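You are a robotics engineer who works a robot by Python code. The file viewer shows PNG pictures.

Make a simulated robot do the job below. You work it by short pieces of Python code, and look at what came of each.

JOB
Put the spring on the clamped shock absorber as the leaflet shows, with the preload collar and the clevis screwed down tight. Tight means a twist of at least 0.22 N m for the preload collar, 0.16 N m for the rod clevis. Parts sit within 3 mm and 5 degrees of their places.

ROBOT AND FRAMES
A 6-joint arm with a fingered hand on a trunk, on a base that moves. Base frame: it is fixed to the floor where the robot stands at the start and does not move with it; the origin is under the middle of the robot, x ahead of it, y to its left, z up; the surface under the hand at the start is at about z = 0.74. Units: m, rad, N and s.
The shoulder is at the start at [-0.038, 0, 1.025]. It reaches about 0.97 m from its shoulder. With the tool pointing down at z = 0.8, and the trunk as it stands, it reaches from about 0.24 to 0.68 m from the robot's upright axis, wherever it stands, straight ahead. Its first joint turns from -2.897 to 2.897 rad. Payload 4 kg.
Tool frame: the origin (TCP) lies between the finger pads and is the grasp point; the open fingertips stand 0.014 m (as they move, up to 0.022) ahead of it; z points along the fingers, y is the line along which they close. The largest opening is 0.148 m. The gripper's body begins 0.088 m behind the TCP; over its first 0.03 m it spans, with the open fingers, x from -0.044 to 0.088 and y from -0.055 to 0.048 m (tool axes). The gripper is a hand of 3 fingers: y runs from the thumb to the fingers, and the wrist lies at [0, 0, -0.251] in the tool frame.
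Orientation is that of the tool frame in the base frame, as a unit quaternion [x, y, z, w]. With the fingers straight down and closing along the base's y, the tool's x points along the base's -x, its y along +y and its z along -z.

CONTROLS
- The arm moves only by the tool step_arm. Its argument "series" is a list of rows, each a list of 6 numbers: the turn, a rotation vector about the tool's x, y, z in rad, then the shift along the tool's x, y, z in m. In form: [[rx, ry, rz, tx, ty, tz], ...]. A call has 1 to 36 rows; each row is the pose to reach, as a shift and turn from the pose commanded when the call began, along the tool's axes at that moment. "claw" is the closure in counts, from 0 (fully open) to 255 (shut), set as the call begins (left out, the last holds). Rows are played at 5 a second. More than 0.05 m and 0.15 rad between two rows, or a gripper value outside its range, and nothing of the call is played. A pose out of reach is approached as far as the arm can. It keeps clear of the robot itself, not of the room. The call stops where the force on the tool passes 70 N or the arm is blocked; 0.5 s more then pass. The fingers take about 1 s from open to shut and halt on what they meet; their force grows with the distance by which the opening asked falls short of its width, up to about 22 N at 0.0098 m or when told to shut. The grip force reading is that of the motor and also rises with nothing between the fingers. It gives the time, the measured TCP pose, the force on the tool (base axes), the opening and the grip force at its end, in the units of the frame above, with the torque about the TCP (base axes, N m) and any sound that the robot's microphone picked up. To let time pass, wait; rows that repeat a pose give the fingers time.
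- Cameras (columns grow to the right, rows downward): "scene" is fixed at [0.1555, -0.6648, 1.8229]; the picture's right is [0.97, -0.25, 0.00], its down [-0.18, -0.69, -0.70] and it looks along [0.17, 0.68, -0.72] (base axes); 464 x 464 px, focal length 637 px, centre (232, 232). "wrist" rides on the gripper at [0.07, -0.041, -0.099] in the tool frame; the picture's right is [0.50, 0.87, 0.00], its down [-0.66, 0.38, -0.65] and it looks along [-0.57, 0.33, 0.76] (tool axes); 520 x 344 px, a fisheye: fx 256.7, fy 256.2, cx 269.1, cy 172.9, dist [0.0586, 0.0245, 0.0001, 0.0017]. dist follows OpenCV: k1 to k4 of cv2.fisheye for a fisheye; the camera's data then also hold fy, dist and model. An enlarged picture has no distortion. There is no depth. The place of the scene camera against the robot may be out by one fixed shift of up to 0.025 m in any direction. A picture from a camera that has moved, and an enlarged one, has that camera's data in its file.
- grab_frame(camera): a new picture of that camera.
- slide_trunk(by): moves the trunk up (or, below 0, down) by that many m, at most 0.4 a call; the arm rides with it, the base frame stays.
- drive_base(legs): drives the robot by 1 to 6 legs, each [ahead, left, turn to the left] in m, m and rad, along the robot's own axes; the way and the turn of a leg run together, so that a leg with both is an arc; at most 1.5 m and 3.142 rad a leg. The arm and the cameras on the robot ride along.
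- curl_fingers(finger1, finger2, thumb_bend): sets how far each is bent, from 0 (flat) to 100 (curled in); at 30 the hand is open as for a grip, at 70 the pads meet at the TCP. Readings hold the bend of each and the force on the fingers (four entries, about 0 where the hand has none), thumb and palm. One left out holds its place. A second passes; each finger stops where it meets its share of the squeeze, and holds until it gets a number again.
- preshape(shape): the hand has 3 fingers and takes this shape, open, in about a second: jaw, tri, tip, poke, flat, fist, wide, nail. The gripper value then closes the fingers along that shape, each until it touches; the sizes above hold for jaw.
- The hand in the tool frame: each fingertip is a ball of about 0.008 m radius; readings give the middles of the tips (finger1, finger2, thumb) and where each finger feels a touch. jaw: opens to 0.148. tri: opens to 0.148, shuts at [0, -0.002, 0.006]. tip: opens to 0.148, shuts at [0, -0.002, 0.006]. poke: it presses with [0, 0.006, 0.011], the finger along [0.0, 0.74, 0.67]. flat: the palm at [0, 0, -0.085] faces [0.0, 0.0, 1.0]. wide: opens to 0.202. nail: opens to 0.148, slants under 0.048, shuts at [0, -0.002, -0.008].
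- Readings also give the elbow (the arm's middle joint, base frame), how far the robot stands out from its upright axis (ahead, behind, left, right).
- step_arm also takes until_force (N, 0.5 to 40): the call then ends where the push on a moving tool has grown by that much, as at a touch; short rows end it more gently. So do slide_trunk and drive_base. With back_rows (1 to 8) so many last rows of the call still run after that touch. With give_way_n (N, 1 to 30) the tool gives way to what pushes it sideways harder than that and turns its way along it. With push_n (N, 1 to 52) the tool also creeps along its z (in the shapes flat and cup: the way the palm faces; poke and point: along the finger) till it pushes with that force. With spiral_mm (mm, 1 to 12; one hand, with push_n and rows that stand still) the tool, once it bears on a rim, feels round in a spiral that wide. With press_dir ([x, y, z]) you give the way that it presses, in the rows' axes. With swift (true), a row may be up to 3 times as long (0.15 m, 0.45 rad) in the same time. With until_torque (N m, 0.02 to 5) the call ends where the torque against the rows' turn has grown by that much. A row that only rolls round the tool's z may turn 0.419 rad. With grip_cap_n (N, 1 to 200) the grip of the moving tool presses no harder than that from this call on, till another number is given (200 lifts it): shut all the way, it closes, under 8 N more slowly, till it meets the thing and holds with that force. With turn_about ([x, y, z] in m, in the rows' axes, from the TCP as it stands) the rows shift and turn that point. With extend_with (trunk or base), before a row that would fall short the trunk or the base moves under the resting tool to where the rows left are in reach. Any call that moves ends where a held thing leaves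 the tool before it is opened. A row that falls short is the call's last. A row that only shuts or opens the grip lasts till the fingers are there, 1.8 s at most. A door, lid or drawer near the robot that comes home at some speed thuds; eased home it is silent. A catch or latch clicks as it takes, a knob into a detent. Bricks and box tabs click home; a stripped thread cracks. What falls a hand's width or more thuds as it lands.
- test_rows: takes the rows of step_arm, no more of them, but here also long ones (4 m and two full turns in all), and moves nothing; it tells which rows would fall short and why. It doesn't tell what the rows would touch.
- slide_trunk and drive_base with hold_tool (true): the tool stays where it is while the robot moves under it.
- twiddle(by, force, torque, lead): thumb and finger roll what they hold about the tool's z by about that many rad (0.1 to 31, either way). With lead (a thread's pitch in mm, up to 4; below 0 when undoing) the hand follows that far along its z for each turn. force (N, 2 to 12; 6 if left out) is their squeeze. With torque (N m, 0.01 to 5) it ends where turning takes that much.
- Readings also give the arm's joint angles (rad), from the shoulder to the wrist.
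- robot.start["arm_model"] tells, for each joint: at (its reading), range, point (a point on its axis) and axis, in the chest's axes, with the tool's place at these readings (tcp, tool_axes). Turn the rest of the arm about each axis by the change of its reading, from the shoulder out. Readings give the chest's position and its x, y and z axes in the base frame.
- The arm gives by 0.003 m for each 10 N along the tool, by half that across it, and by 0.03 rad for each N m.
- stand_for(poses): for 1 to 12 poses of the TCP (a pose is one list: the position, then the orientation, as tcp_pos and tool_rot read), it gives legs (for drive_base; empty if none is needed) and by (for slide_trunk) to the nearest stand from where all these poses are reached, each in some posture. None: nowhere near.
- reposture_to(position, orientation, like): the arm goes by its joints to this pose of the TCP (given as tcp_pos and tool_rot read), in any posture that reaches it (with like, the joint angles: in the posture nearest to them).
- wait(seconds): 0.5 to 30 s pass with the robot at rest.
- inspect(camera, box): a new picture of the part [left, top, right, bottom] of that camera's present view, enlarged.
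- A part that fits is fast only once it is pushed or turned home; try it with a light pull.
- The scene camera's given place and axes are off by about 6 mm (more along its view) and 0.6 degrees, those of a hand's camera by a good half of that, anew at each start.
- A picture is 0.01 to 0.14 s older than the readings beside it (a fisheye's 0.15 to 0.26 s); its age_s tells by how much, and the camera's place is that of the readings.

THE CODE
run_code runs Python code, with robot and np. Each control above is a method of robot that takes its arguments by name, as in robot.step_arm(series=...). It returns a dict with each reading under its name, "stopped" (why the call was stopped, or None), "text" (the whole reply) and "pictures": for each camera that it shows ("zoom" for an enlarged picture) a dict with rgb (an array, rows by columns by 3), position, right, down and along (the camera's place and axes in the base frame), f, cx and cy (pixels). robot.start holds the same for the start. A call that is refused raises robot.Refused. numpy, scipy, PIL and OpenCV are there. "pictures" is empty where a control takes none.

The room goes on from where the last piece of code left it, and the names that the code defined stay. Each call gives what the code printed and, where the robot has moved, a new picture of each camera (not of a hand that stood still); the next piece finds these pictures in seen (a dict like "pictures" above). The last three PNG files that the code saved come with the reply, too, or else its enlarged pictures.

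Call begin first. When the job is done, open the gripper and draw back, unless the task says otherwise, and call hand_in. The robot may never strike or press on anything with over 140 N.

Request:
begin()

```text
The code runs in /workdir/runs/start0.
time_s: 0.0
tcp_pos: [0.2736, 0.2098, 1.175]
tool_rot: [0.0, 1.0, 0.0, 0.0]
ft_force: [-0.7, 0.1, 1.6]
ft_torque: [-0.02, 0.0, 0.0]
grip_width: 0.1481
grasp_force: 0.1
shape: jaw
bend: [30.0, 30.0, 30.0]
finger forces: [0.0, 0.0, 0.0, 0.0, 0.1, 0.0]
fingertips: [[0.0711, 0.041, 0.0054], [-0.071, 0.0408, 0.0064], [0.0001, -0.0821, 0.0056]]
joint angles: [-0.735, -0.171, 0.0, 1.63, -0.126, 1.543, -0.841]
elbow: [0.0154, -0.0177, 1.3964]
trunk travel left (down, up): [-0.175, 0.142]
robot x, y, heading: [-0.0, -0.0004, 0.005]
stands out: [0.357, 0.313, 0.334, 0.26]
chest position: [-0.0675, 0.0011, 1.0306]
chest axes: [[0.9823, 0.0, -0.1875], [0.0, 1.0, 0.0], [0.1875, 0.0, 0.9823]]
at 0 s; pictures: scene, wrist
```

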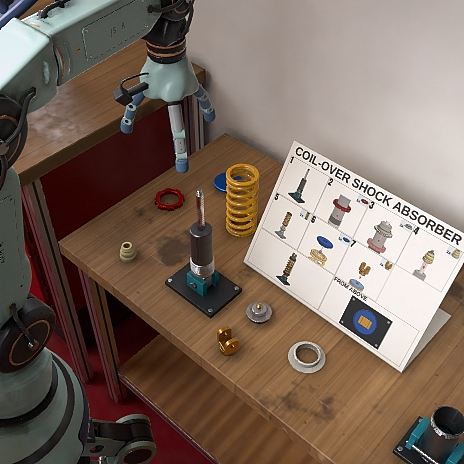

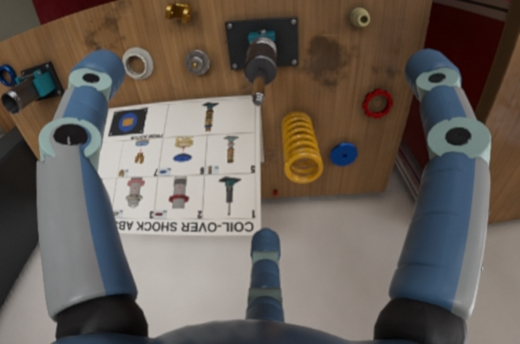

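```python
from PIL import Image
import pprint
print({k:v for k,v in robot.start.items() if k not in ('pictures','text')})
for c,p in robot.start['pictures'].items():
    print(c,{k:v for k,v in p.items() if k!='rgb'})
r=robot.inspect(camera='scene',box=[240,135,464,380])
print(r['text'])
Image.fromarray(r['pictures']['zoom']['rgb']).save('a.png')
r=robot.inspect(camera='scene',box=[100,150,330,380])
Image.fromarray(r['pictures']['zoom']['rgb']).save('b.png')
print(r['pictures']['zoom']['rgb'].shape)
```

```text
{'stopped': None, 'time_s': 0.0, 'tcp_pos': [0.2736, 0.2098, 1.175], 'tool_rot': [0.0, 1.0, 0.0, 0.0], 'ft_force': [-0.7, 0.1, 1.6], 'ft_torque': [-0.02, 0.0, 0.0], 'grip_width': 0.1481, 'grasp_force': 0.1, 'shape': 'jaw', 'bend': [30.0, 30.0, 30.0], 'finger forces': [0.0, 0.0, 0.0, 0.0, 0.1, 0.0], 'fingertips': [[0.0711, 0.041, 0.0054], [-0.071, 0.0408, 0.0064], [0.0001, -0.0821, 0.0056]], 'joint angles': [-0.735, -0.171, 0.0, 1.63, -0.126, 1.543, -0.841], 'elbow': [0.0154, -0.0177, 1.3964], 'trunk travel left (down, up)': [-0.175, 0.142], 'robot x, y, heading': [-0.0, -0.0004, 0.005], 'stands out': [0.357, 0.313, 0.334, 0.26], 'chest position': [-0.0675, 0.0011, 1.0306], 'chest axes': [[0.9823, 0.0, -0.1875], [0.0, 1.0, 0.0], [0.1875, 0.0, 0.9823]], 'arm_model': {'at': [-0.73496, -0.17104, 0.0, 1.62961, -0.12619, 1.54252, -0.84107], 'range': [[-2.86234, 2.86234], [-1.46608, 2.05949], [0.0, 0.0], [0.03491, 2.56563], [-2.86234, 2.86234], [-2.00713, 2.00713], [-3.00197, 3.00197]], 'point': [[0.03, 0.0, -0.1675], [0.03, 0.0, 0.0], [0.0158, -0.0128, 0.1107], [0.0105, -0.0176, 0.3754], [0.0889, 0.0532, 0.4256], [0.2622, 0.2098, 0.4519], [0.2753, 0.2098, 0.3831]], 'axis': [[0.0, 0.0, -1.0], [-0.6705, 0.7419, 0.0], [0.0, 0.0, 0.0], [-0.6705, 0.7419, 0.0], [0.7372, 0.6663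, 0.112], [-0.6547, 0.7455, -0.1251], [0.1876, -0.0001, -0.9822]], 'slides': [False, False, False, False, False, False, False], 'tcp': [0.3092, 0.2098, 0.2057], 'tool_axes': [[-0.9822, 0.0001, -0.1876], [0.0001, 1.0, 0.0], [0.1876, -0.0001, -0.9822]]}}
scene {'position': array([ 0.1555, -0.6648,  1.8229]), 'right': array([ 0.9694, -0.2455,  0.    ]), 'down': array([-0.1757, -0.6938, -0.6985]), 'along': array([ 0.1714,  0.6771, -0.7156]), 'f': 637.4, 'cx': 232.0, 'cy': 232.0, 'age_s': 0.036}
wrist {'position': array([0.2056, 0.17  , 1.2719]), 'right': array([-0.5  ,  0.866,  0.   ]), 'down': array([0.6553, 0.3784, 0.6537]), 'along': array([ 0.5662,  0.3269, -0.7567]), 'f': 256.7, 'cx': 269.1, 'cy': 172.9, 'fy': 256.2, 'dist': array([0.0586, 0.0245, 0.0001, 0.0017]), 'model': 'fisheye', 'age_s': 0.223}
1.89 times; it has an f, cx and cy of its own
(464, 464, 3)
at 0 s; pictures: a.png, b.png
```

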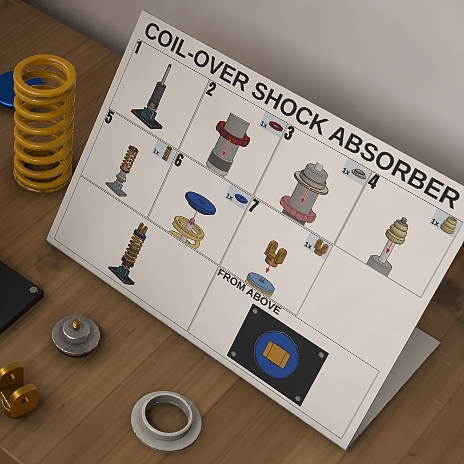

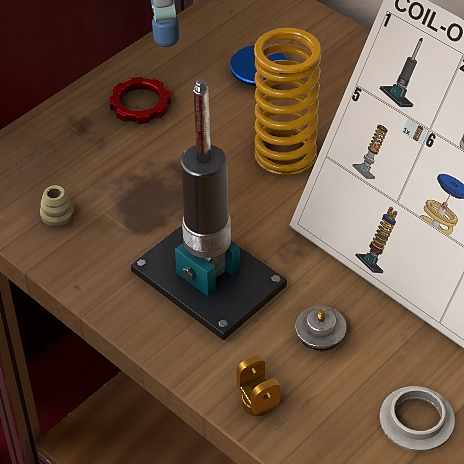

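```python
def zoom(cam,box,name=None):
    r=robot.inspect(camera=cam,box=[int(b) for b in box])
    p=r['pictures']['zoom']
    if name: Image.fromarray(p['rgb']).save(name)
    return p
def mosaic(ims,name,cols=2):
    h=max(i.shape[0] for i in ims); w=max(i.shape[1] for i in ims)
    rows=(len(ims)+cols-1)//cols
    M=np.zeros((rows*h,cols*w,3),np.uint8)
    for k,i in enumerate(ims):
        M[(k//cols)*h:(k//cols)*h+i.shape[0],(k%cols)*w:(k%cols)*w+i.shape[1]]=i
    Image.fromarray(M).save(name)
ims=[zoom('scene',b)['rgb'] for b in ([275,150,340,215],[315,175,380,240],[355,195,420,260],[398,220,463,285])]
mosaic(ims,'a.png')
ims=[zoom('scene',b)['rgb'] for b in ([262,190,327,255],[295,210,360,275],[335,238,400,303],[255,235,320,300])]
mosaic(ims,'b.png')
zoom('scene',[325,270,415,360],'c.png')
```

```text
at 0 s; pictures: a.png, b.png, c.png
```

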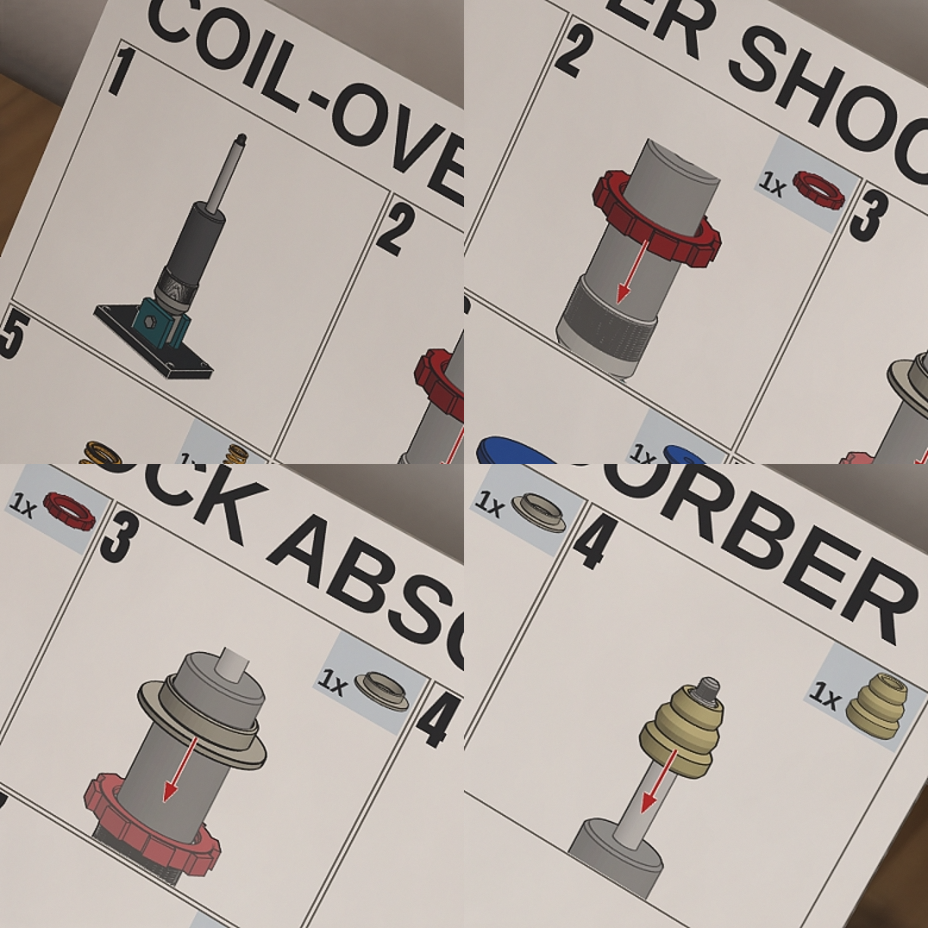

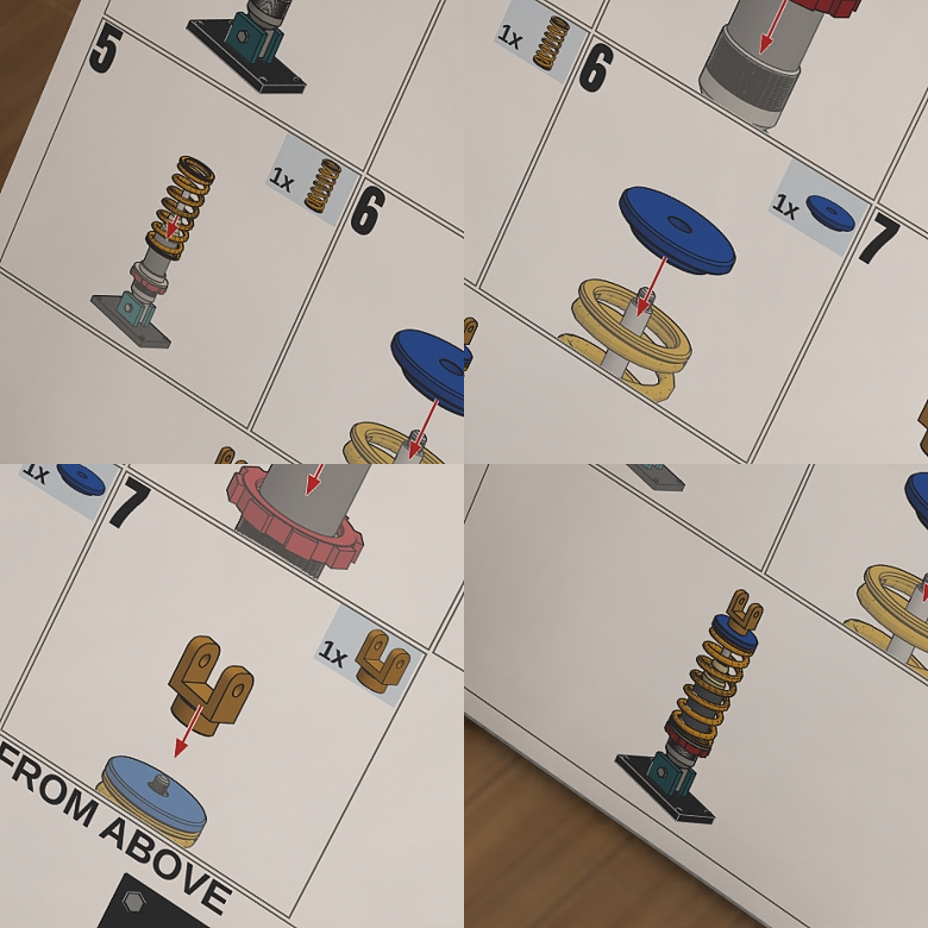

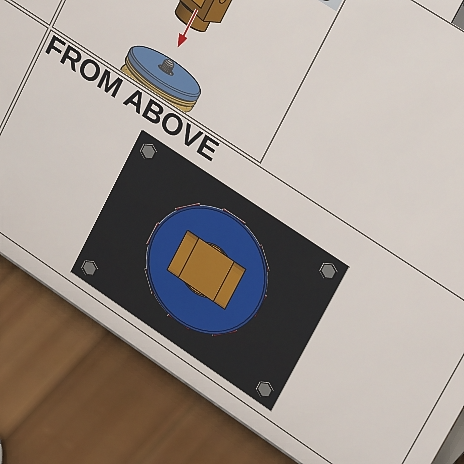

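```python
ims=[zoom('scene',b)['rgb'] for b in ([145,175,195,225],[105,228,153,276],[282,332,332,382],[205,318,253,366])]
mosaic(ims,'a.png')
ims=[zoom('scene',b)['rgb'] for b in ([205,155,290,240],[160,180,250,270],[160,235,250,325],[235,288,283,336])]
mosaic(ims,'b.png')
p=zoom('wrist',[100,0,420,210],'c.png')
print({k:v for k,v in p.items() if k!='rgb'},p['rgb'].shape)
```

```text
{'position': array([0.2056, 0.17  , 1.2719]), 'right': array([-0.5  ,  0.866,  0.   ]), 'down': array([0.6553, 0.3784, 0.6537]), 'along': array([ 0.5662,  0.3269, -0.7567]), 'f': 324.4, 'cx': 278.3, 'cy': 375.6, 'age_s': 0.223} (520, 520, 3)
at 0 s; pictures: a.png, b.png, c.png
```

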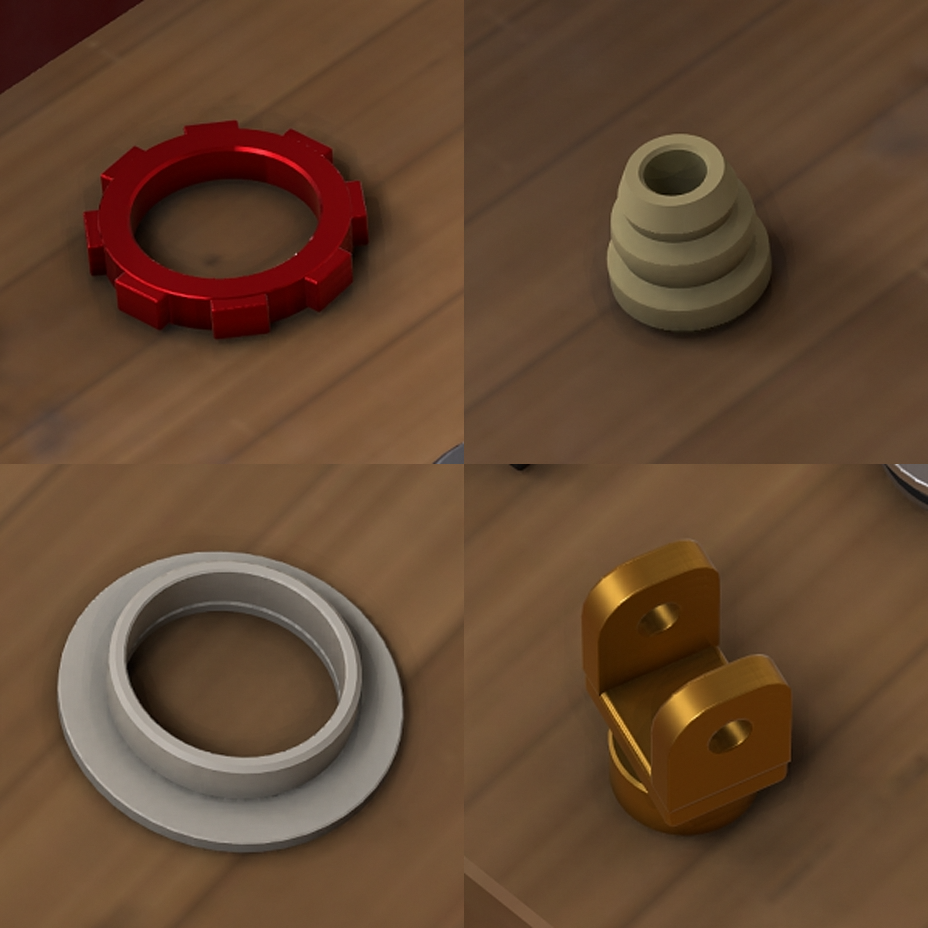

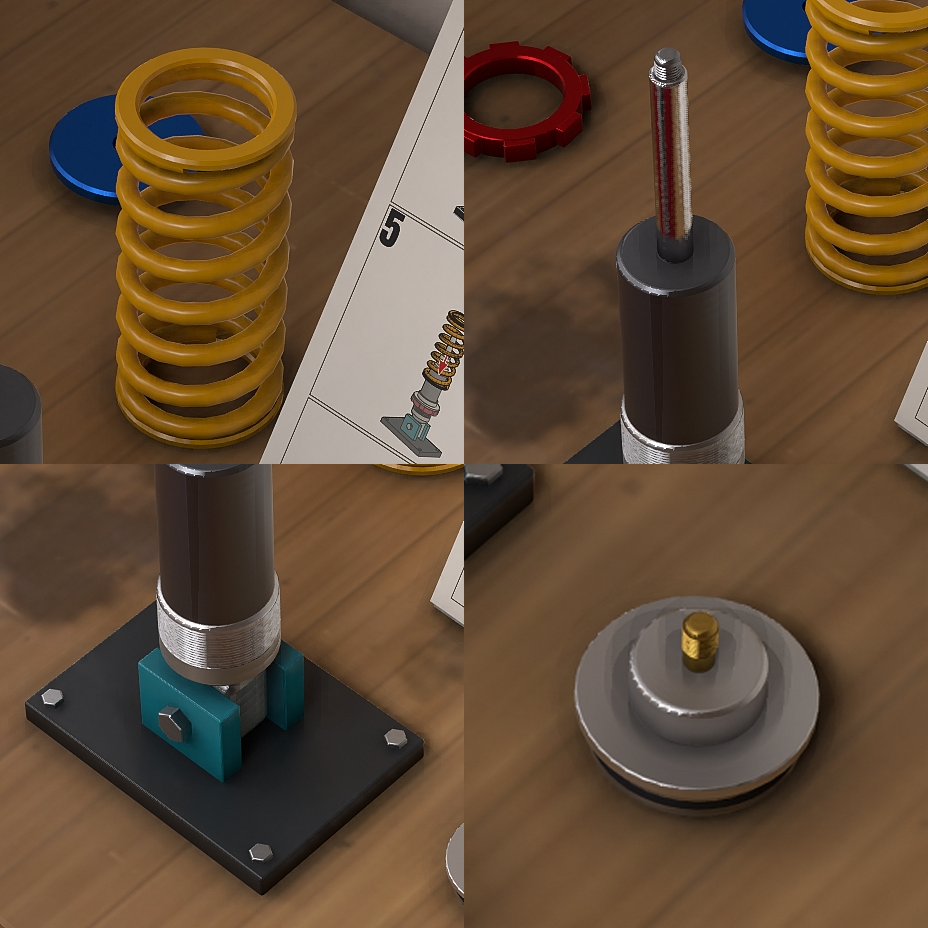

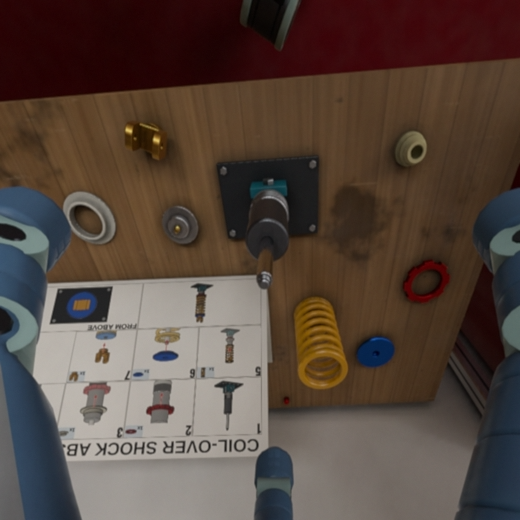

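```python
import cv2
from scipy.spatial.transform import Rotation as Rot
from scipy.optimize import least_squares
np.set_printoptions(precision=4,suppress=True,linewidth=160)
def camR(p): return np.array([p['right'],p['down'],p['along']],float).T
def ray(p,u,v):
    if p.get('model')=='fisheye':
        K=np.array([[p['f'],0,p['cx']],[0,p['fy'],p['cy']],[0,0,1.]])
        x=cv2.fisheye.undistortPoints(np.array([[[u,v]]],float),K,np.array(p['dist'],float))[0,0]
    else: x=[(u-p['cx'])/p['f'],(v-p['cy'])/p['f']]
    d=camR(p)@np.array([x[0],x[1],1.]); return np.array(p['position'],float),d/np.linalg.norm(d)
def proj(p,P):
    P=np.atleast_2d(np.array(P,float)); c=(P-p['position'])@camR(p)
    if p.get('model')=='fisheye':
        r=np.hypot(c[:,0],c[:,1]); th=np.arctan2(r,c[:,2]); k=p['dist']
        td=th*(1+k[0]*th**2+k[1]*th**4+k[2]*th**6+k[3]*th**8)
        return np.c_[p['f']*td*c[:,0]/r+p['cx'],p['fy']*td*c[:,1]/r+p['cy']]
    return np.c_[p['f']*c[:,0]/c[:,2]+p['cx'],p['f']*c[:,1]/c[:,2]+p['cy']]
def onz(p,u,v,z):
    o,d=ray(p,u,v); return o+d*(z-o[2])/d[2]
def tri(rays):
    A=np.zeros((3,3));b=np.zeros(3)
    for o,d in rays:
        M=np.eye(3)-np.outer(d,d);A+=M;b+=M@o
    x=np.linalg.solve(A,b)
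    return x,[float(np.linalg.norm(np.cross(x-o,d))) for o,d in rays]
S0=robot.start['pictures']['scene']; W0=p
for n,s,w in [('rodtop',(199,191),(263,281)),('collar',(169.5,198),(426,281)),('bump',(126.5,245),(415,152)),('seat',(307,353),(88,218)),('springtop',(242.5,174.5),(323,368)),('piston',(259,305),(177,229)),('bolt1',(170,280),(313,164)),('bolt2',(210.5,310.5),(223,170)),('bolt3',(236.5,288),(233,233))]:
    print(n,tri([ray(S0,*s),ray(W0,*w)]), onz(W0,*w,0.75))
```

```text
rodtop (array([0.314 , 0.2176, 1.0166]), [0.0008699477894082388, 0.0008699477894081227]) [0.4252 0.2668 0.75  ]
collar (array([0.2905, 0.5137, 0.7394]), [0.0019537619334965566, 0.0019537619334964915]) [0.2868 0.5065 0.75  ]
bump (array([0.1659, 0.3485, 0.7718]), [0.0001746985226266399, 0.00017469852262662664]) [0.164  0.3563 0.75  ]
seat (array([ 0.4738, -0.009 ,  0.7444]), [0.0022491581656309627, 0.0022491581656306904]) [ 0.4685 -0.0073  0.75  ]
springtop (array([0.4459, 0.3878, 0.8884]), [0.0007638603362339242, 0.0007638603362338473]) [0.5314 0.4657 0.75  ]
piston (array([0.4107, 0.115 , 0.7663]), [0.0002540031710371851, 0.0002540031710372182]) [0.417  0.1132 0.75  ]
bolt1 (array([0.2445, 0.2472, 0.7429]), [0.0007832564323679337, 0.0007832564323679973]) [0.2432 0.2462 0.75  ]
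bolt2 (array([0.3126, 0.1427, 0.7438]), [0.000492868532496095, 0.000492868532496049]) [0.3108 0.143  0.75  ]
bolt3 (array([0.3821, 0.1901, 0.7419]), [0.00011144131424374942, 0.0001114413142436944]) [0.3795 0.1898 0.75  ]
at 0 s; pictures: none, as the robot has not moved
```

```python
import time
ST={'last':robot.start}
def upd(r):
    if 'tcp_pos' in r: ST['last']=r
    return r
def pose():
    r=ST['last']; return np.array(r['tcp_pos'],float),Rot.from_quat(r['tool_rot'])
def brief(r):
    keys=['time_s','stopped','tcp_pos','tool_rot','ft_force','ft_torque','grip_width','grasp_force','joint angles']
    print({k:r.get(k) for k in keys})
def rows_to(p0,R0,p1,R1,dl=0.04,da=0.12):
    rv=(R0.inv()*R1).as_rotvec(); t=R0.inv().apply(np.array(p1)-p0)
    n=int(max(1,np.ceil(np.linalg.norm(t)/dl),np.ceil(np.linalg.norm(rv)/da)))
    return [list(map(float,np.r_[rv*(i+1)/n,t*(i+1)/n])) for i in range(n)]
def yawR(yaw):  # fingers down; yaw 0 = start orientation
    return Rot.from_euler('z',yaw)*Rot.from_quat([0,1,0,0])
def drawpts(p,pts,name=None,col=(0,255,0),img=None,r=1):
    im=np.ascontiguousarray(p['rgb'].copy()) if img is None else img
    for u,v in proj(p,pts):
        if np.isfinite(u) and abs(u)<5000 and abs(v)<5000: cv2.circle(im,(int(round(u*16)),int(round(v*16))),int(r*16),col,-1,cv2.LINE_AA,4)
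    if name: Image.fromarray(im).save(name)
    return im
def circ(c,r,z,n=40):
    a=np.linspace(0,2*np.pi,n,endpoint=False); return np.c_[c[0]+r*np.cos(a),c[1]+r*np.sin(a),np.full(n,z)]
# table outline
for uv in [(60,243),(226,134),(333,464),(205,68),(22,175),(245,262),(402,372),(450,315),(297,140)]:
    print(uv,onz(S0,*uv,0.735))
r=robot.wait(seconds=0.5); print(r['text']); upd(r)
p=zoom('scene',[0,0,464,464]); print({k:v for k,v in p.items() if k!='rgb'})
Image.fromarray(S0['rgb']).resize((928,928),Image.LANCZOS).save('a.png')
```

```text
(60, 243) [0.0161 0.4287 0.735 ]
(226, 134) [0.4941 0.7413 0.735 ]
(333, 464) [ 0.4483 -0.2322  0.735 ]
(205, 68) [0.5119 1.0933 0.735 ]
(22, 175) [-0.0648  0.7011  0.735 ]
(245, 262) [0.4213 0.2646 0.735 ]
(402, 372) [ 0.6454 -0.0899  0.735 ]
(450, 315) [0.803  0.0134 0.735 ]
(297, 140) [0.6786 0.6663 0.735 ]
time_s: 0.5
tcp_pos: [0.2736, 0.2098, 1.175]
tool_rot: [0.0, 1.0, 0.0, 0.0]
ft_force: [-0.6, 0.1, -0.6]
mean force: [0.26, -0.02, 0.02]
ft_torque: [0.01, 0.01, -0.02]
grip_width: 0.1481
grasp_force: 0.0
shape: jaw
bend: [30.0, 30.0, 30.0]
finger forces: [0.0, 0.0, 0.0, 0.0, 0.0, 0.0]
fingertips: [[0.0711, 0.041, 0.0054], [-0.071, 0.0408, 0.0064], [0.0001, -0.0821, 0.0056]]
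joint angles: [-0.735, -0.171, 0.0, 1.63, -0.126, 1.543, -0.841]
elbow: [0.0154, -0.0177, 1.3964]
trunk travel left (down, up): [-0.175, 0.142]
robot x, y, heading: [-0.0, -0.0004, 0.005]
stands out: [0.357, 0.313, 0.334, 0.26]
chest position: [-0.0675, 0.0011, 1.0306]
chest axes: [[0.9823, 0.0, -0.1875], [0.0, 1.0, 0.0], [0.1875, 0.0, 0.9823]]
{'position': array([ 0.1555, -0.6648,  1.8229]), 'right': array([ 0.9694, -0.2455,  0.    ]), 'down': array([-0.1757, -0.6938, -0.6985]), 'along': array([ 0.1714,  0.6771, -0.7156]), 'f': 637.4, 'cx': 232.0, 'cy': 232.0, 'age_s': 0.045}
at 1 s; pictures: scene, wrist, a.png
```

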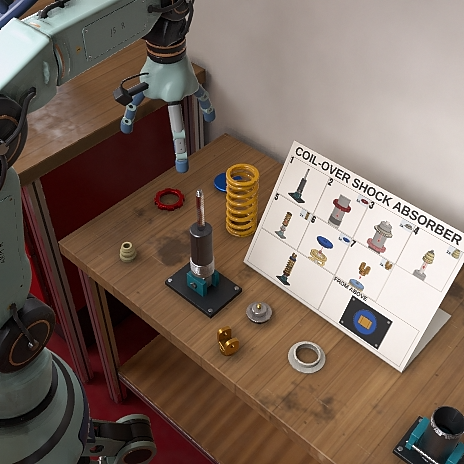

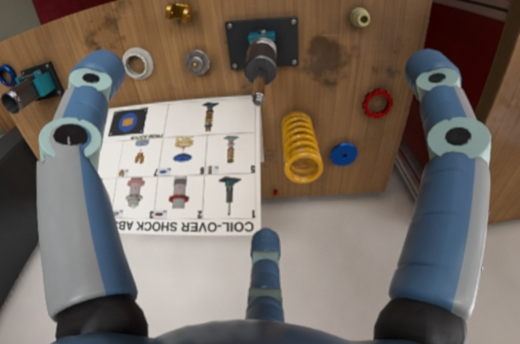

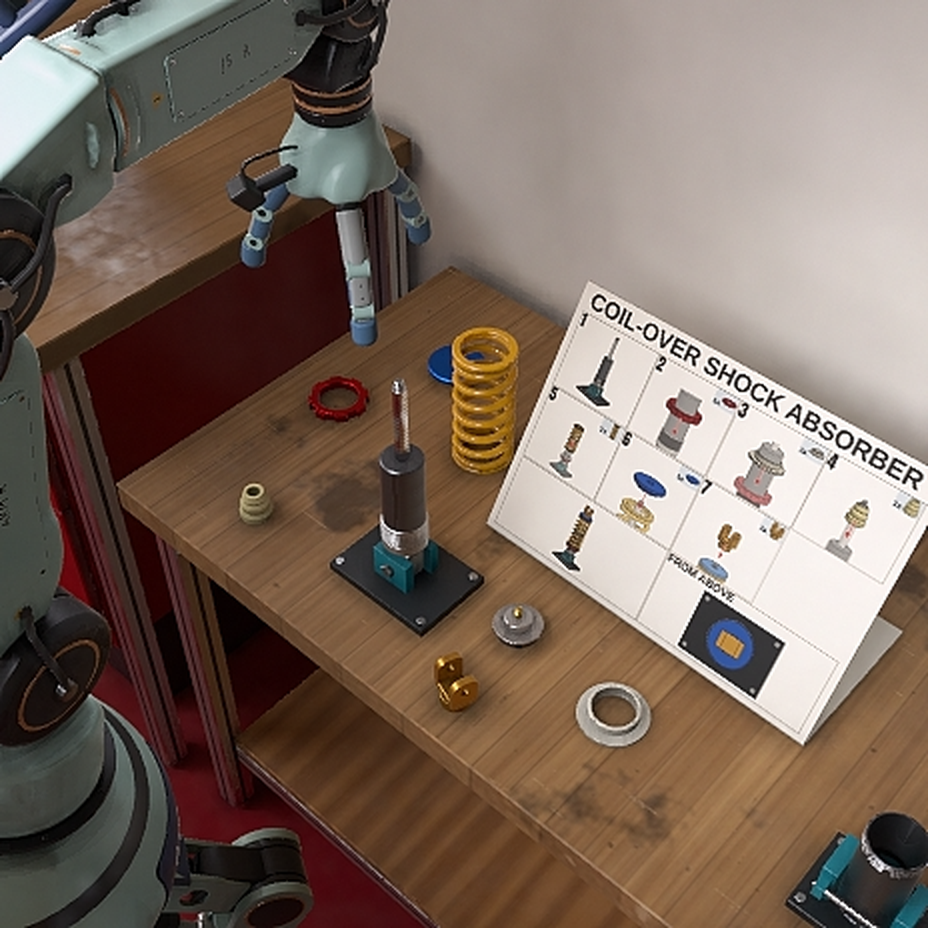

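```python
def step(rows,**kw):
    return upd(robot.step_arm(series=rows,**kw))
def goto(p1,R1=None,dl=0.04,da=0.12,fix=True,**kw):
    p0,R0=pose()
    if R1 is None: R1=R0
    rows=rows_to(p0,R0,p1,R1,dl,da)
    if len(rows)>36:
        k=30/len(rows)
        pm=p0+(np.array(p1)-p0)*k; Rm=R0*Rot.from_rotvec((R0.inv()*R1).as_rotvec()*k)
        r=step(rows_to(p0,R0,pm,Rm,dl,da)[:36],**kw)
        if r['stopped']: print('STOP',r['stopped']); return r
        return goto(p1,R1,dl,da,fix,**kw)
    r=step(rows,**kw)
    if r['stopped']: print('STOP',r['stopped'])
    elif fix:
        p0,R0=pose()
        e=np.linalg.norm(p0-p1); a=(R0.inv()*R1).magnitude()
        if e>0.003 or a>0.02: print('goto residual',e,a, r['text'][:300])
    return r
VIEWS=[]
def capture(tag,boxes=([130,0,410,280],)):
    r=upd(robot.wait(seconds=0.5))
    g=robot.grab_frame(camera='wrist')['pictures']['wrist']
    zs=[zoom('wrist',b) for b in boxes]
    VIEWS.append(dict(tag=tag,p=pose()[0],R=pose()[1],raw=g,z=zs,q=r['joint angles']))
    return VIEWS[-1]
BX=([130,0,330,200],[230,0,430,200],[150,110,380,340])
capture('v0',BX)
for i,(pp,yaw) in enumerate([((0.27,0.30,1.12),0.5),((0.33,0.10,1.12),1.0),((0.30,0.12,1.12),-0.5),((0.27,0.33,1.12),-1.1)]):
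    r=goto(np.array(pp),yawR(yaw)); brief(r)
    capture('v%d'%(i+1),BX)
mosaic([v['raw']['rgb'] for v in VIEWS[1:]],'a.png')
mosaic([z['rgb'] for z in VIEWS[2]['z']],'b.png')
print(VIEWS[-1]['raw']['position'],VIEWS[-1]['z'][0]['position'],VIEWS[-1]['z'][0]['along'])
```

```text
{'time_s': 2.5, 'stopped': None, 'tcp_pos': [0.2715, 0.3011, 1.1189], 'tool_rot': [-0.248, 0.969, -0.002, 0.0], 'ft_force': [0.9, 0.8, -0.2], 'ft_torque': [0.01, -0.02, 0.01], 'grip_width': 0.1481, 'grasp_force': 0.1, 'joint angles': [-0.902, 0.0, 0.0, 1.616, -0.154, 1.412, -1.154]}
goto residual 0.003839270764090429 0.006426683631957164 time_s: 4.6
tcp_pos: [0.3313, 0.0976, 1.1227]
tool_rot: [-0.479, 0.878, 0.003, 0.001]
ft_force: [0.2, 0.0, -0.3]
ft_torque: [0.01, -0.02, 0.0]
grip_width: 0.1481
grasp_force: 0.0
shape: jaw
bend: [30.0, 30.0, 30.0]
finger forces: [0.0, 0.0, 0.0, 0.0, 0.0, 0.0]
fingertips: [[0.0711, 0.041, 0.0054], [
{'time_s': 4.6, 'stopped': None, 'tcp_pos': [0.3313, 0.0976, 1.1227], 'tool_rot': [-0.479, 0.878, 0.003, 0.001], 'ft_force': [0.2, 0.0, -0.3], 'ft_torque': [0.01, -0.02, 0.0], 'grip_width': 0.1481, 'grasp_force': 0.0, 'joint angles': [-0.316, -0.192, 0.0, 1.768, -0.054, 1.381, -2.25]}
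{'time_s': 8.0, 'stopped': None, 'tcp_pos': [0.2981, 0.1209, 1.119], 'tool_rot': [0.246, 0.969, -0.001, 0.0], 'ft_force': [0.6, 0.1, -0.1], 'ft_torque': [-0.02, 0.03, 0.02], 'grip_width': 0.1481, 'grasp_force': 0.0, 'joint angles': [-0.428, -0.246, 0.0, 1.845, -0.08, 1.374, -0.639]}
goto residual 0.003921734310225594 0.008528956408857551 time_s: 10.1
tcp_pos: [0.2705, 0.3328, 1.1173]
tool_rot: [0.526, 0.85, -0.001, 0.0]
ft_force: [0.7, -1.0, -0.4]
ft_torque: [0.02, 0.01, 0.03]
grip_width: 0.1481
grasp_force: 0.0
shape: jaw
bend: [30.0, 30.0, 30.0]
finger forces: [0.0, 0.0, 0.1, 0.0, 0.0, 0.1]
fingertips: [[0.0711, 0.041, 0.0054], [-
{'time_s': 10.1, 'stopped': None, 'tcp_pos': [0.2705, 0.3328, 1.1173], 'tool_rot': [0.526, 0.85, -0.001, 0.0], 'ft_force': [0.7, -1.0, -0.4], 'ft_torque': [0.02, 0.01, 0.03], 'grip_width': 0.1481, 'grasp_force': 0.0, 'joint angles': [-0.948, 0.063, 0.0, 1.546, -0.154, 1.424, 0.499]}
[0.2034 0.3747 1.2151] [0.2034 0.3747 1.2151] [ 0.5489 -0.3557 -0.7565]
at 11 s; pictures: scene, wrist, a.png, b.png
```

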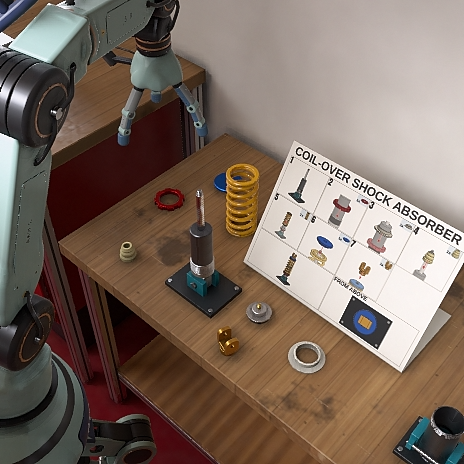

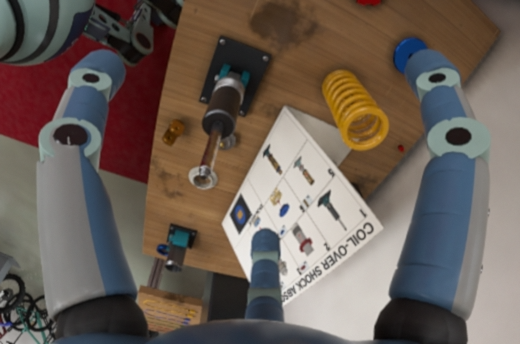

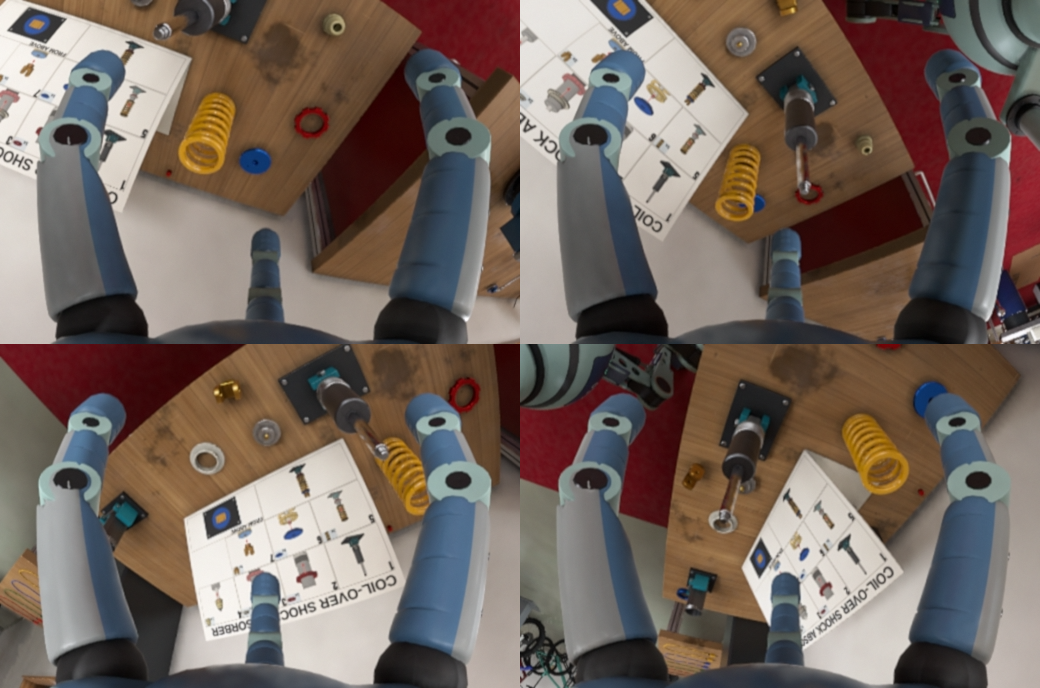

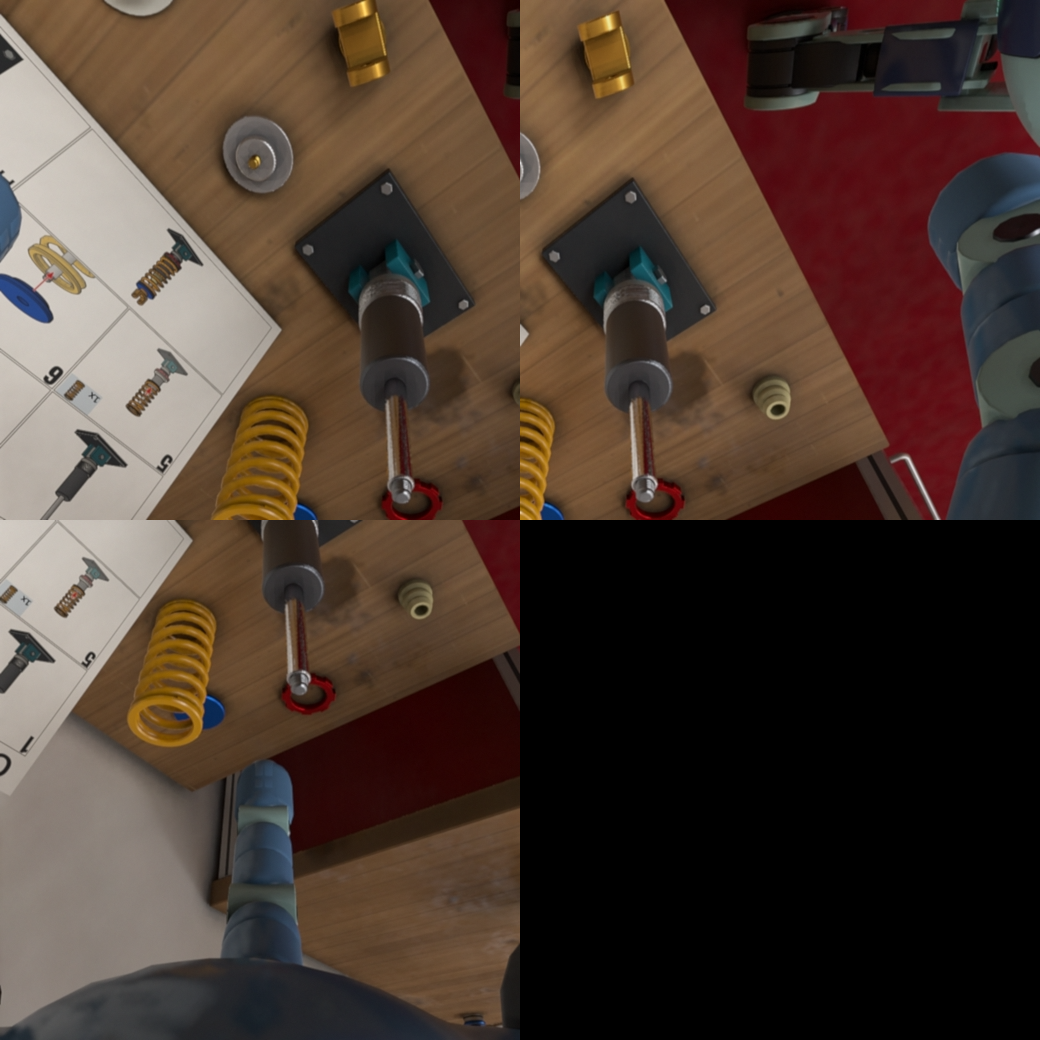

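```python
SZ=[zoom('scene',b) for b in ([100,160,260,320],[200,220,360,380],[260,140,420,300],[300,220,464,384],[200,300,360,460])]
sift=cv2.SIFT_create(contrastThreshold=0.015)
def rectify(p,O,ex,ey,w,h,res):
    # plane point = O+ex*i*res+ey*j*res
    K=np.array([[p['f'],0,p['cx']],[0,p['f'],p['cy']],[0,0,1]])
    H=K@camR(p).T@np.c_[ex*res,ey*res,O-p['position']]
    im=cv2.warpPerspective(p['rgb'],H,(w,h),flags=cv2.INTER_LINEAR|cv2.WARP_INVERSE_MAP)
    m=cv2.warpPerspective(np.full(p['rgb'].shape[:2],255,np.uint8),H,(w,h),flags=cv2.INTER_NEAREST|cv2.WARP_INVERSE_MAP)
    return im,m,H
# leaflet plane
A=onz(S0,245,262,0.735);B=onz(S0,402,372,0.735)
Ttop,_=tri([ray(S0,295,141),ray(W0,269,455)]);print(A,B,Ttop,_)
ex=(B-A)/np.linalg.norm(B-A); ey=Ttop-A; ey-=ex*(ey@ex); print(np.linalg.norm(ey)); ey/=np.linalg.norm(ey)
planes=[(np.array([0.1,-0.15,0.735]),np.array([1.,0,0]),np.array([0,1.,0]),700,1000,0.0007),(A,ex,ey,640,480,0.0007)]
IM=[(z,i) for i,v in enumerate(VIEWS) for z in v['z']]+[(z,-1) for z in SZ]
feats=[]
for pl in planes:
    F=[]
    for z,vi in IM:
        im,m,H=rectify(z,*pl)
        m=cv2.erode(m,np.ones((15,15),np.uint8))
        g=cv2.createCLAHE(2.0,(8,8)).apply(cv2.cvtColor(im,cv2.COLOR_RGB2GRAY))
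        k,d=sift.detectAndCompute(g,m)
        xy=np.array([a.pt for a in k]).reshape(-1,2)
        h=np.c_[xy,np.ones(len(xy))]@H.T
        F.append((xy,d,h[:,:2]/h[:,2:]))
    feats.append(F)
PAIRS=[]
bf=cv2.BFMatcher()
for pi,F in enumerate(feats):
  for a in range(len(IM)):
    for b in range(a+1,len(IM)):
        if IM[a][1]==IM[b][1] or F[a][1] is None or F[b][1] is None or len(F[a][0])<5 or len(F[b][0])<5: continue
        ms=[m for m,n in bf.knnMatch(F[a][1],F[b][1],k=2) if m.distance<0.75*n.distance and np.linalg.norm(F[a][0][m.queryIdx]-F[b][0][m.trainIdx])<30]
        if len(ms)<8: continue
        pa=np.array([F[a][0][m.queryIdx] for m in ms]);pb=np.array([F[b][0][m.trainIdx] for m in ms])
        M,inl=cv2.estimateAffine2D(pa,pb,ransacReprojThreshold=1.5)
        if M is None or inl.sum()<8: continue
        for m,o in zip(ms,inl[:,0]):
            if o: PAIRS.append((pi,a,b,F[a][2][m.queryIdx],F[b][2][m.trainIdx]))
from collections import Counter
print(Counter((p[0],IM[p[1]][1],IM[p[2]][1]) for p in PAIRS))
Image.fromarray(rectify(SZ[0],*planes[0])[0]).save('a.png')
```

```text
[0.4213 0.2646 0.735 ] [ 0.6454 -0.0899  0.735 ] [0.5518 0.3538 0.9909] [0.0019916216162611865, 0.001991621616261298]
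0.30074144896519805
Counter({(1, 0, 3): 1449, (1, 3, 4): 893, (1, 0, 4): 841, (1, 3, -1): 559, (1, 2, 3): 549, (1, 0, 2): 503, (1, 2, 4): 431, (1, 0, -1): 413, (0, 3, 4): 397, (0, 0, 3): 359, (0, 0, 1): 295, (0, 3, -1): 248, (0, 0, 4): 228, (1, 4, -1): 228, (0, 1, 4): 226, (0, 2, 3): 184, (0, 4, -1): 177, (0, 0, 2): 164, (0, 1, 2): 156, (0, 2, -1): 153, (1, 1, 2): 152, (0, 2, 4): 151, (1, 2, -1): 126, (1, 0, 1): 117, (1, 1, 3): 110, (0, 0, -1): 102, (0, 1, 3): 85, (1, 1, 4): 85, (0, 1, -1): 50, (1, 1, -1): 44})
at 11 s; pictures: a.png
```

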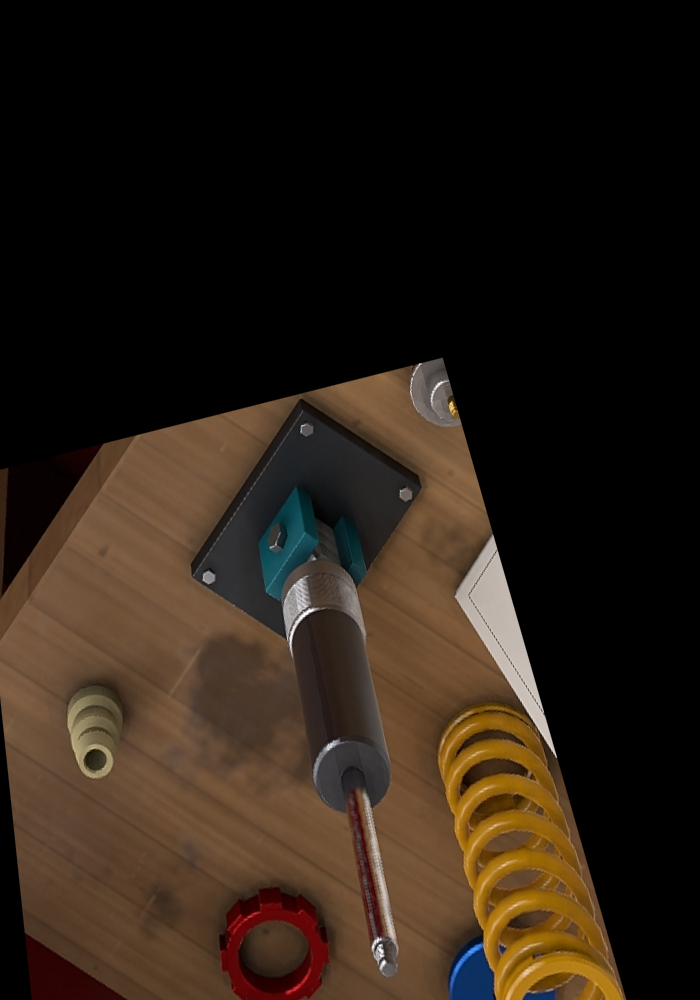

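```python
def corr(p,x):
    q=dict(p); Rc=camR(p); U,_,Vt=np.linalg.svd(Rc); Rc=U@Vt
    Rn=Rc@Rot.from_rotvec(x[:3]).as_matrix()
    q['position']=np.array(p['position'])+Rc@x[3:6]; q['right'],q['down'],q['along']=Rn.T
    return q
pa_=np.array([p[1] for p in PAIRS]);pb_=np.array([p[2] for p in PAIRS]);ua=np.array([p[3] for p in PAIRS]);ub=np.array([p[4] for p in PAIRS]);pl_=np.array([p[0] for p in PAIRS])
def allrays(x,idx,uv):
    O=np.zeros((len(idx),3));D=np.zeros((len(idx),3))
    for k,(z,vi) in enumerate(IM):
        s=idx==k
        if not s.any(): continue
        q=corr(z,x[6:12] if vi<0 else x[:6]+x[12+6*vi:18+6*vi])
        d=np.c_[(uv[s,0]-q['cx']+OFF)/q['f'],(uv[s,1]-q['cy']+OFF)/q['f'],np.ones(s.sum())]@camR(q).T
        D[s]=d/np.linalg.norm(d,axis=1)[:,None];O[s]=q['position']
    return O,D
def mid(x):
    Oa,Da=allrays(x,pa_,ua);Ob,Db=allrays(x,pb_,ub)
    n=np.cross(Da,Db);nn=np.linalg.norm(n,axis=1)
    w=Ob-Oa
    e=(w*n).sum(1)/nn
    t=(np.cross(w,Db)*n).sum(1)/nn**2
    return e,Oa+Da*t[:,None],nn
def res(x,sv):
    e,P,nn=mid(x)
    pv=x[12:].reshape(-1,6)
    return np.r_[e/0.0003*0.3,x[:3]/0.006,x[3:6]/0.004,x[6:9]/0.01,x[9:12]/0.015,(pv[:,:3]/sv[0]).ravel(),(pv[:,3:]/sv[1]).ravel()]
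for OFF in (0,0.5):
  for sv in [(1e-5,1e-5),(0.0005,0.0003)]:
    sol=least_squares(res,np.zeros(12+30),args=(sv,),loss='soft_l1',f_scale=0.5,x_scale=0.001)
    e,P,nn=mid(sol.x)
    s=(pl_==0)&(nn>0.2)&(abs(P[:,2]-np.median(P[pl_==0,2]))<0.003)
    c=np.linalg.lstsq(np.c_[P[s,0]-0.3,P[s,1]-0.2,np.ones(s.sum())],P[s,2],rcond=None)[0]
    print(OFF,sv,sol.x[:12],'med',np.median(abs(e))*1000,'table',c)
    if sv[0]>1e-4: print(sol.x[12:].reshape(-1,6))
```

```text
0 (1e-05, 1e-05) [-0.0037 -0.0013  0.0043  0.0023  0.0111  0.0007  0.0036  0.0083 -0.0026 -0.0081 -0.009  -0.0006] med 0.20021703278768838 table [ 0.001  -0.0004  0.7432]
0 (0.0005, 0.0003) [-0.0049 -0.0003  0.0036  0.0023  0.0107  0.0026  0.0035  0.0054 -0.0009 -0.0049 -0.0122  0.0159] med 0.13891381944763542 table [0.0012 0.0014 0.7488]
[[ 0.     -0.0011  0.0002 -0.0001 -0.0008  0.    ]
 [ 0.0007  0.     -0.0012 -0.0009 -0.0002  0.    ]
 [-0.0016  0.0002 -0.0001  0.0004  0.0015 -0.    ]
 [ 0.      0.0001  0.0018  0.0013  0.0002  0.0001]
 [-0.0001 -0.     -0.0001 -0.     -0.     -0.0002]]
0.5 (1e-05, 1e-05) [-0.0028 -0.0021  0.0042  0.0023  0.011   0.0009  0.004   0.0082 -0.0028 -0.0083 -0.0087 -0.0009] med 0.19441018517590292 table [ 0.0008 -0.0003  0.7431]
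0.5 (0.0005, 0.0003) [-0.0039 -0.0007  0.0032  0.0019  0.0104  0.0026  0.0041  0.0049 -0.0016 -0.0048 -0.0115  0.0156] med 0.13744522498760972 table [0.0015 0.0013 0.7486]
[[ 0.     -0.0005  0.0001 -0.0002 -0.0009  0.    ]
 [ 0.0008  0.     -0.0013 -0.0005 -0.0002  0.    ]
 [-0.0017  0.0003 -0.0002  0.0008  0.0015 -0.    ]
 [ 0.0001  0.0001  0.0016  0.0014  0.0003  0.0001]
 [-0.0001 -0.0001  0.0001 -0.     -0.     -0.0002]]
at 11 s; pictures: none, as the robot has not moved
```

```python
AM=robot.start['arm_model']
at=np.array(AM['at']);pts=np.array(AM['point']);axs=np.array(AM['axis']);rng=np.array(AM['range'])
def fk(q,chest=None,links=False):
    if chest is None: chest=(np.array(ST['last']['chest position']),np.array(ST['last']['chest axes']).T)
    R=np.eye(3);t=np.zeros(3);L=[]
    for i in range(7):
        L.append(R@pts[i]+t)
        if np.linalg.norm(axs[i])<0.5: continue
        Ri=Rot.from_rotvec(axs[i]/np.linalg.norm(axs[i])*(q[i]-at[i])).as_matrix()
        t=t+R@(pts[i]-Ri@pts[i]);R=R@Ri
    p=chest[0]+chest[1]@(R@np.array(AM['tcp'])+t);Rt=chest[1]@R@np.array(AM['tool_axes']).T
    if links: return p,Rt,np.array(L)@chest[1].T+chest[0]
    return p,Rt
p_,R_,L_=fk(ST['last']['joint angles'],links=True);print(p_,pose()[0],L_,ST['last']['elbow'],ST['last']['chest position'])
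def tiltR(az,tilt,roll):
    # tool z tilted by 'tilt' from straight down toward azimuth az; roll 0: tool y points forward/up side
    z=np.array([np.sin(tilt)*np.cos(az),np.sin(tilt)*np.sin(az),-np.cos(tilt)])
    y=np.array([np.cos(tilt)*np.cos(az),np.cos(tilt)*np.sin(az),np.sin(tilt)])
    return Rot.from_matrix(np.c_[np.cross(y,z),y,z])*Rot.from_rotvec([0,0,roll])
cands=[((0.30,0.25,1.12),Rot.from_rotvec([0,0.45,0])*yawR(-0.3)),((0.25,0.33,1.10),Rot.from_rotvec([-0.4,0.25,0])*yawR(-0.9)),((0.36,0.12,1.12),Rot.from_rotvec([0.4,0.3,0])*yawR(0.8)),((0.28,0.16,1.10),Rot.from_rotvec([0.1,-0.3,0])*yawR(0.2))]
for pp,RR in cands:
    p0,R0=pose()
    print(robot.test_rows(series=rows_to(p0,R0,np.array(pp),RR))['text'])
```

```text
[0.2701 0.3325 1.1176] [0.2704 0.3326 1.117 ] [[-0.0694  0.001   0.8604]
 [-0.038   0.001   1.025 ]
 [-0.0131  0.0066  1.1344]
 [ 0.0664  0.0503  1.3831]
 [ 0.1369  0.1413  1.4037]
 [ 0.2696  0.3321  1.3682]
 [ 0.2697  0.3322  1.2982]] [0.0668, 0.0478, 1.3815] [-0.0675, 0.001, 1.0306]
every row is in reach
fingertips at the last pose, as now bent (base frame): [[0.247, 0.308, 1.141], [0.369, 0.266, 1.081], [0.276, 0.169, 1.127]]
every row is in reach
fingertips at the last pose, as now bent (base frame): [[0.233, 0.401, 1.068], [0.324, 0.294, 1.09], [0.189, 0.282, 1.132]]
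every row is in reach
fingertips at the last pose, as now bent (base frame): [[0.281, 0.095, 1.131], [0.382, 0.195, 1.141], [0.411, 0.071, 1.078]]
every row is in reach
fingertips at the last pose, as now bent (base frame): [[0.207, 0.185, 1.076], [0.34, 0.211, 1.12], [0.298, 0.078, 1.093]]
at 11 s; pictures: scene, wrist
```

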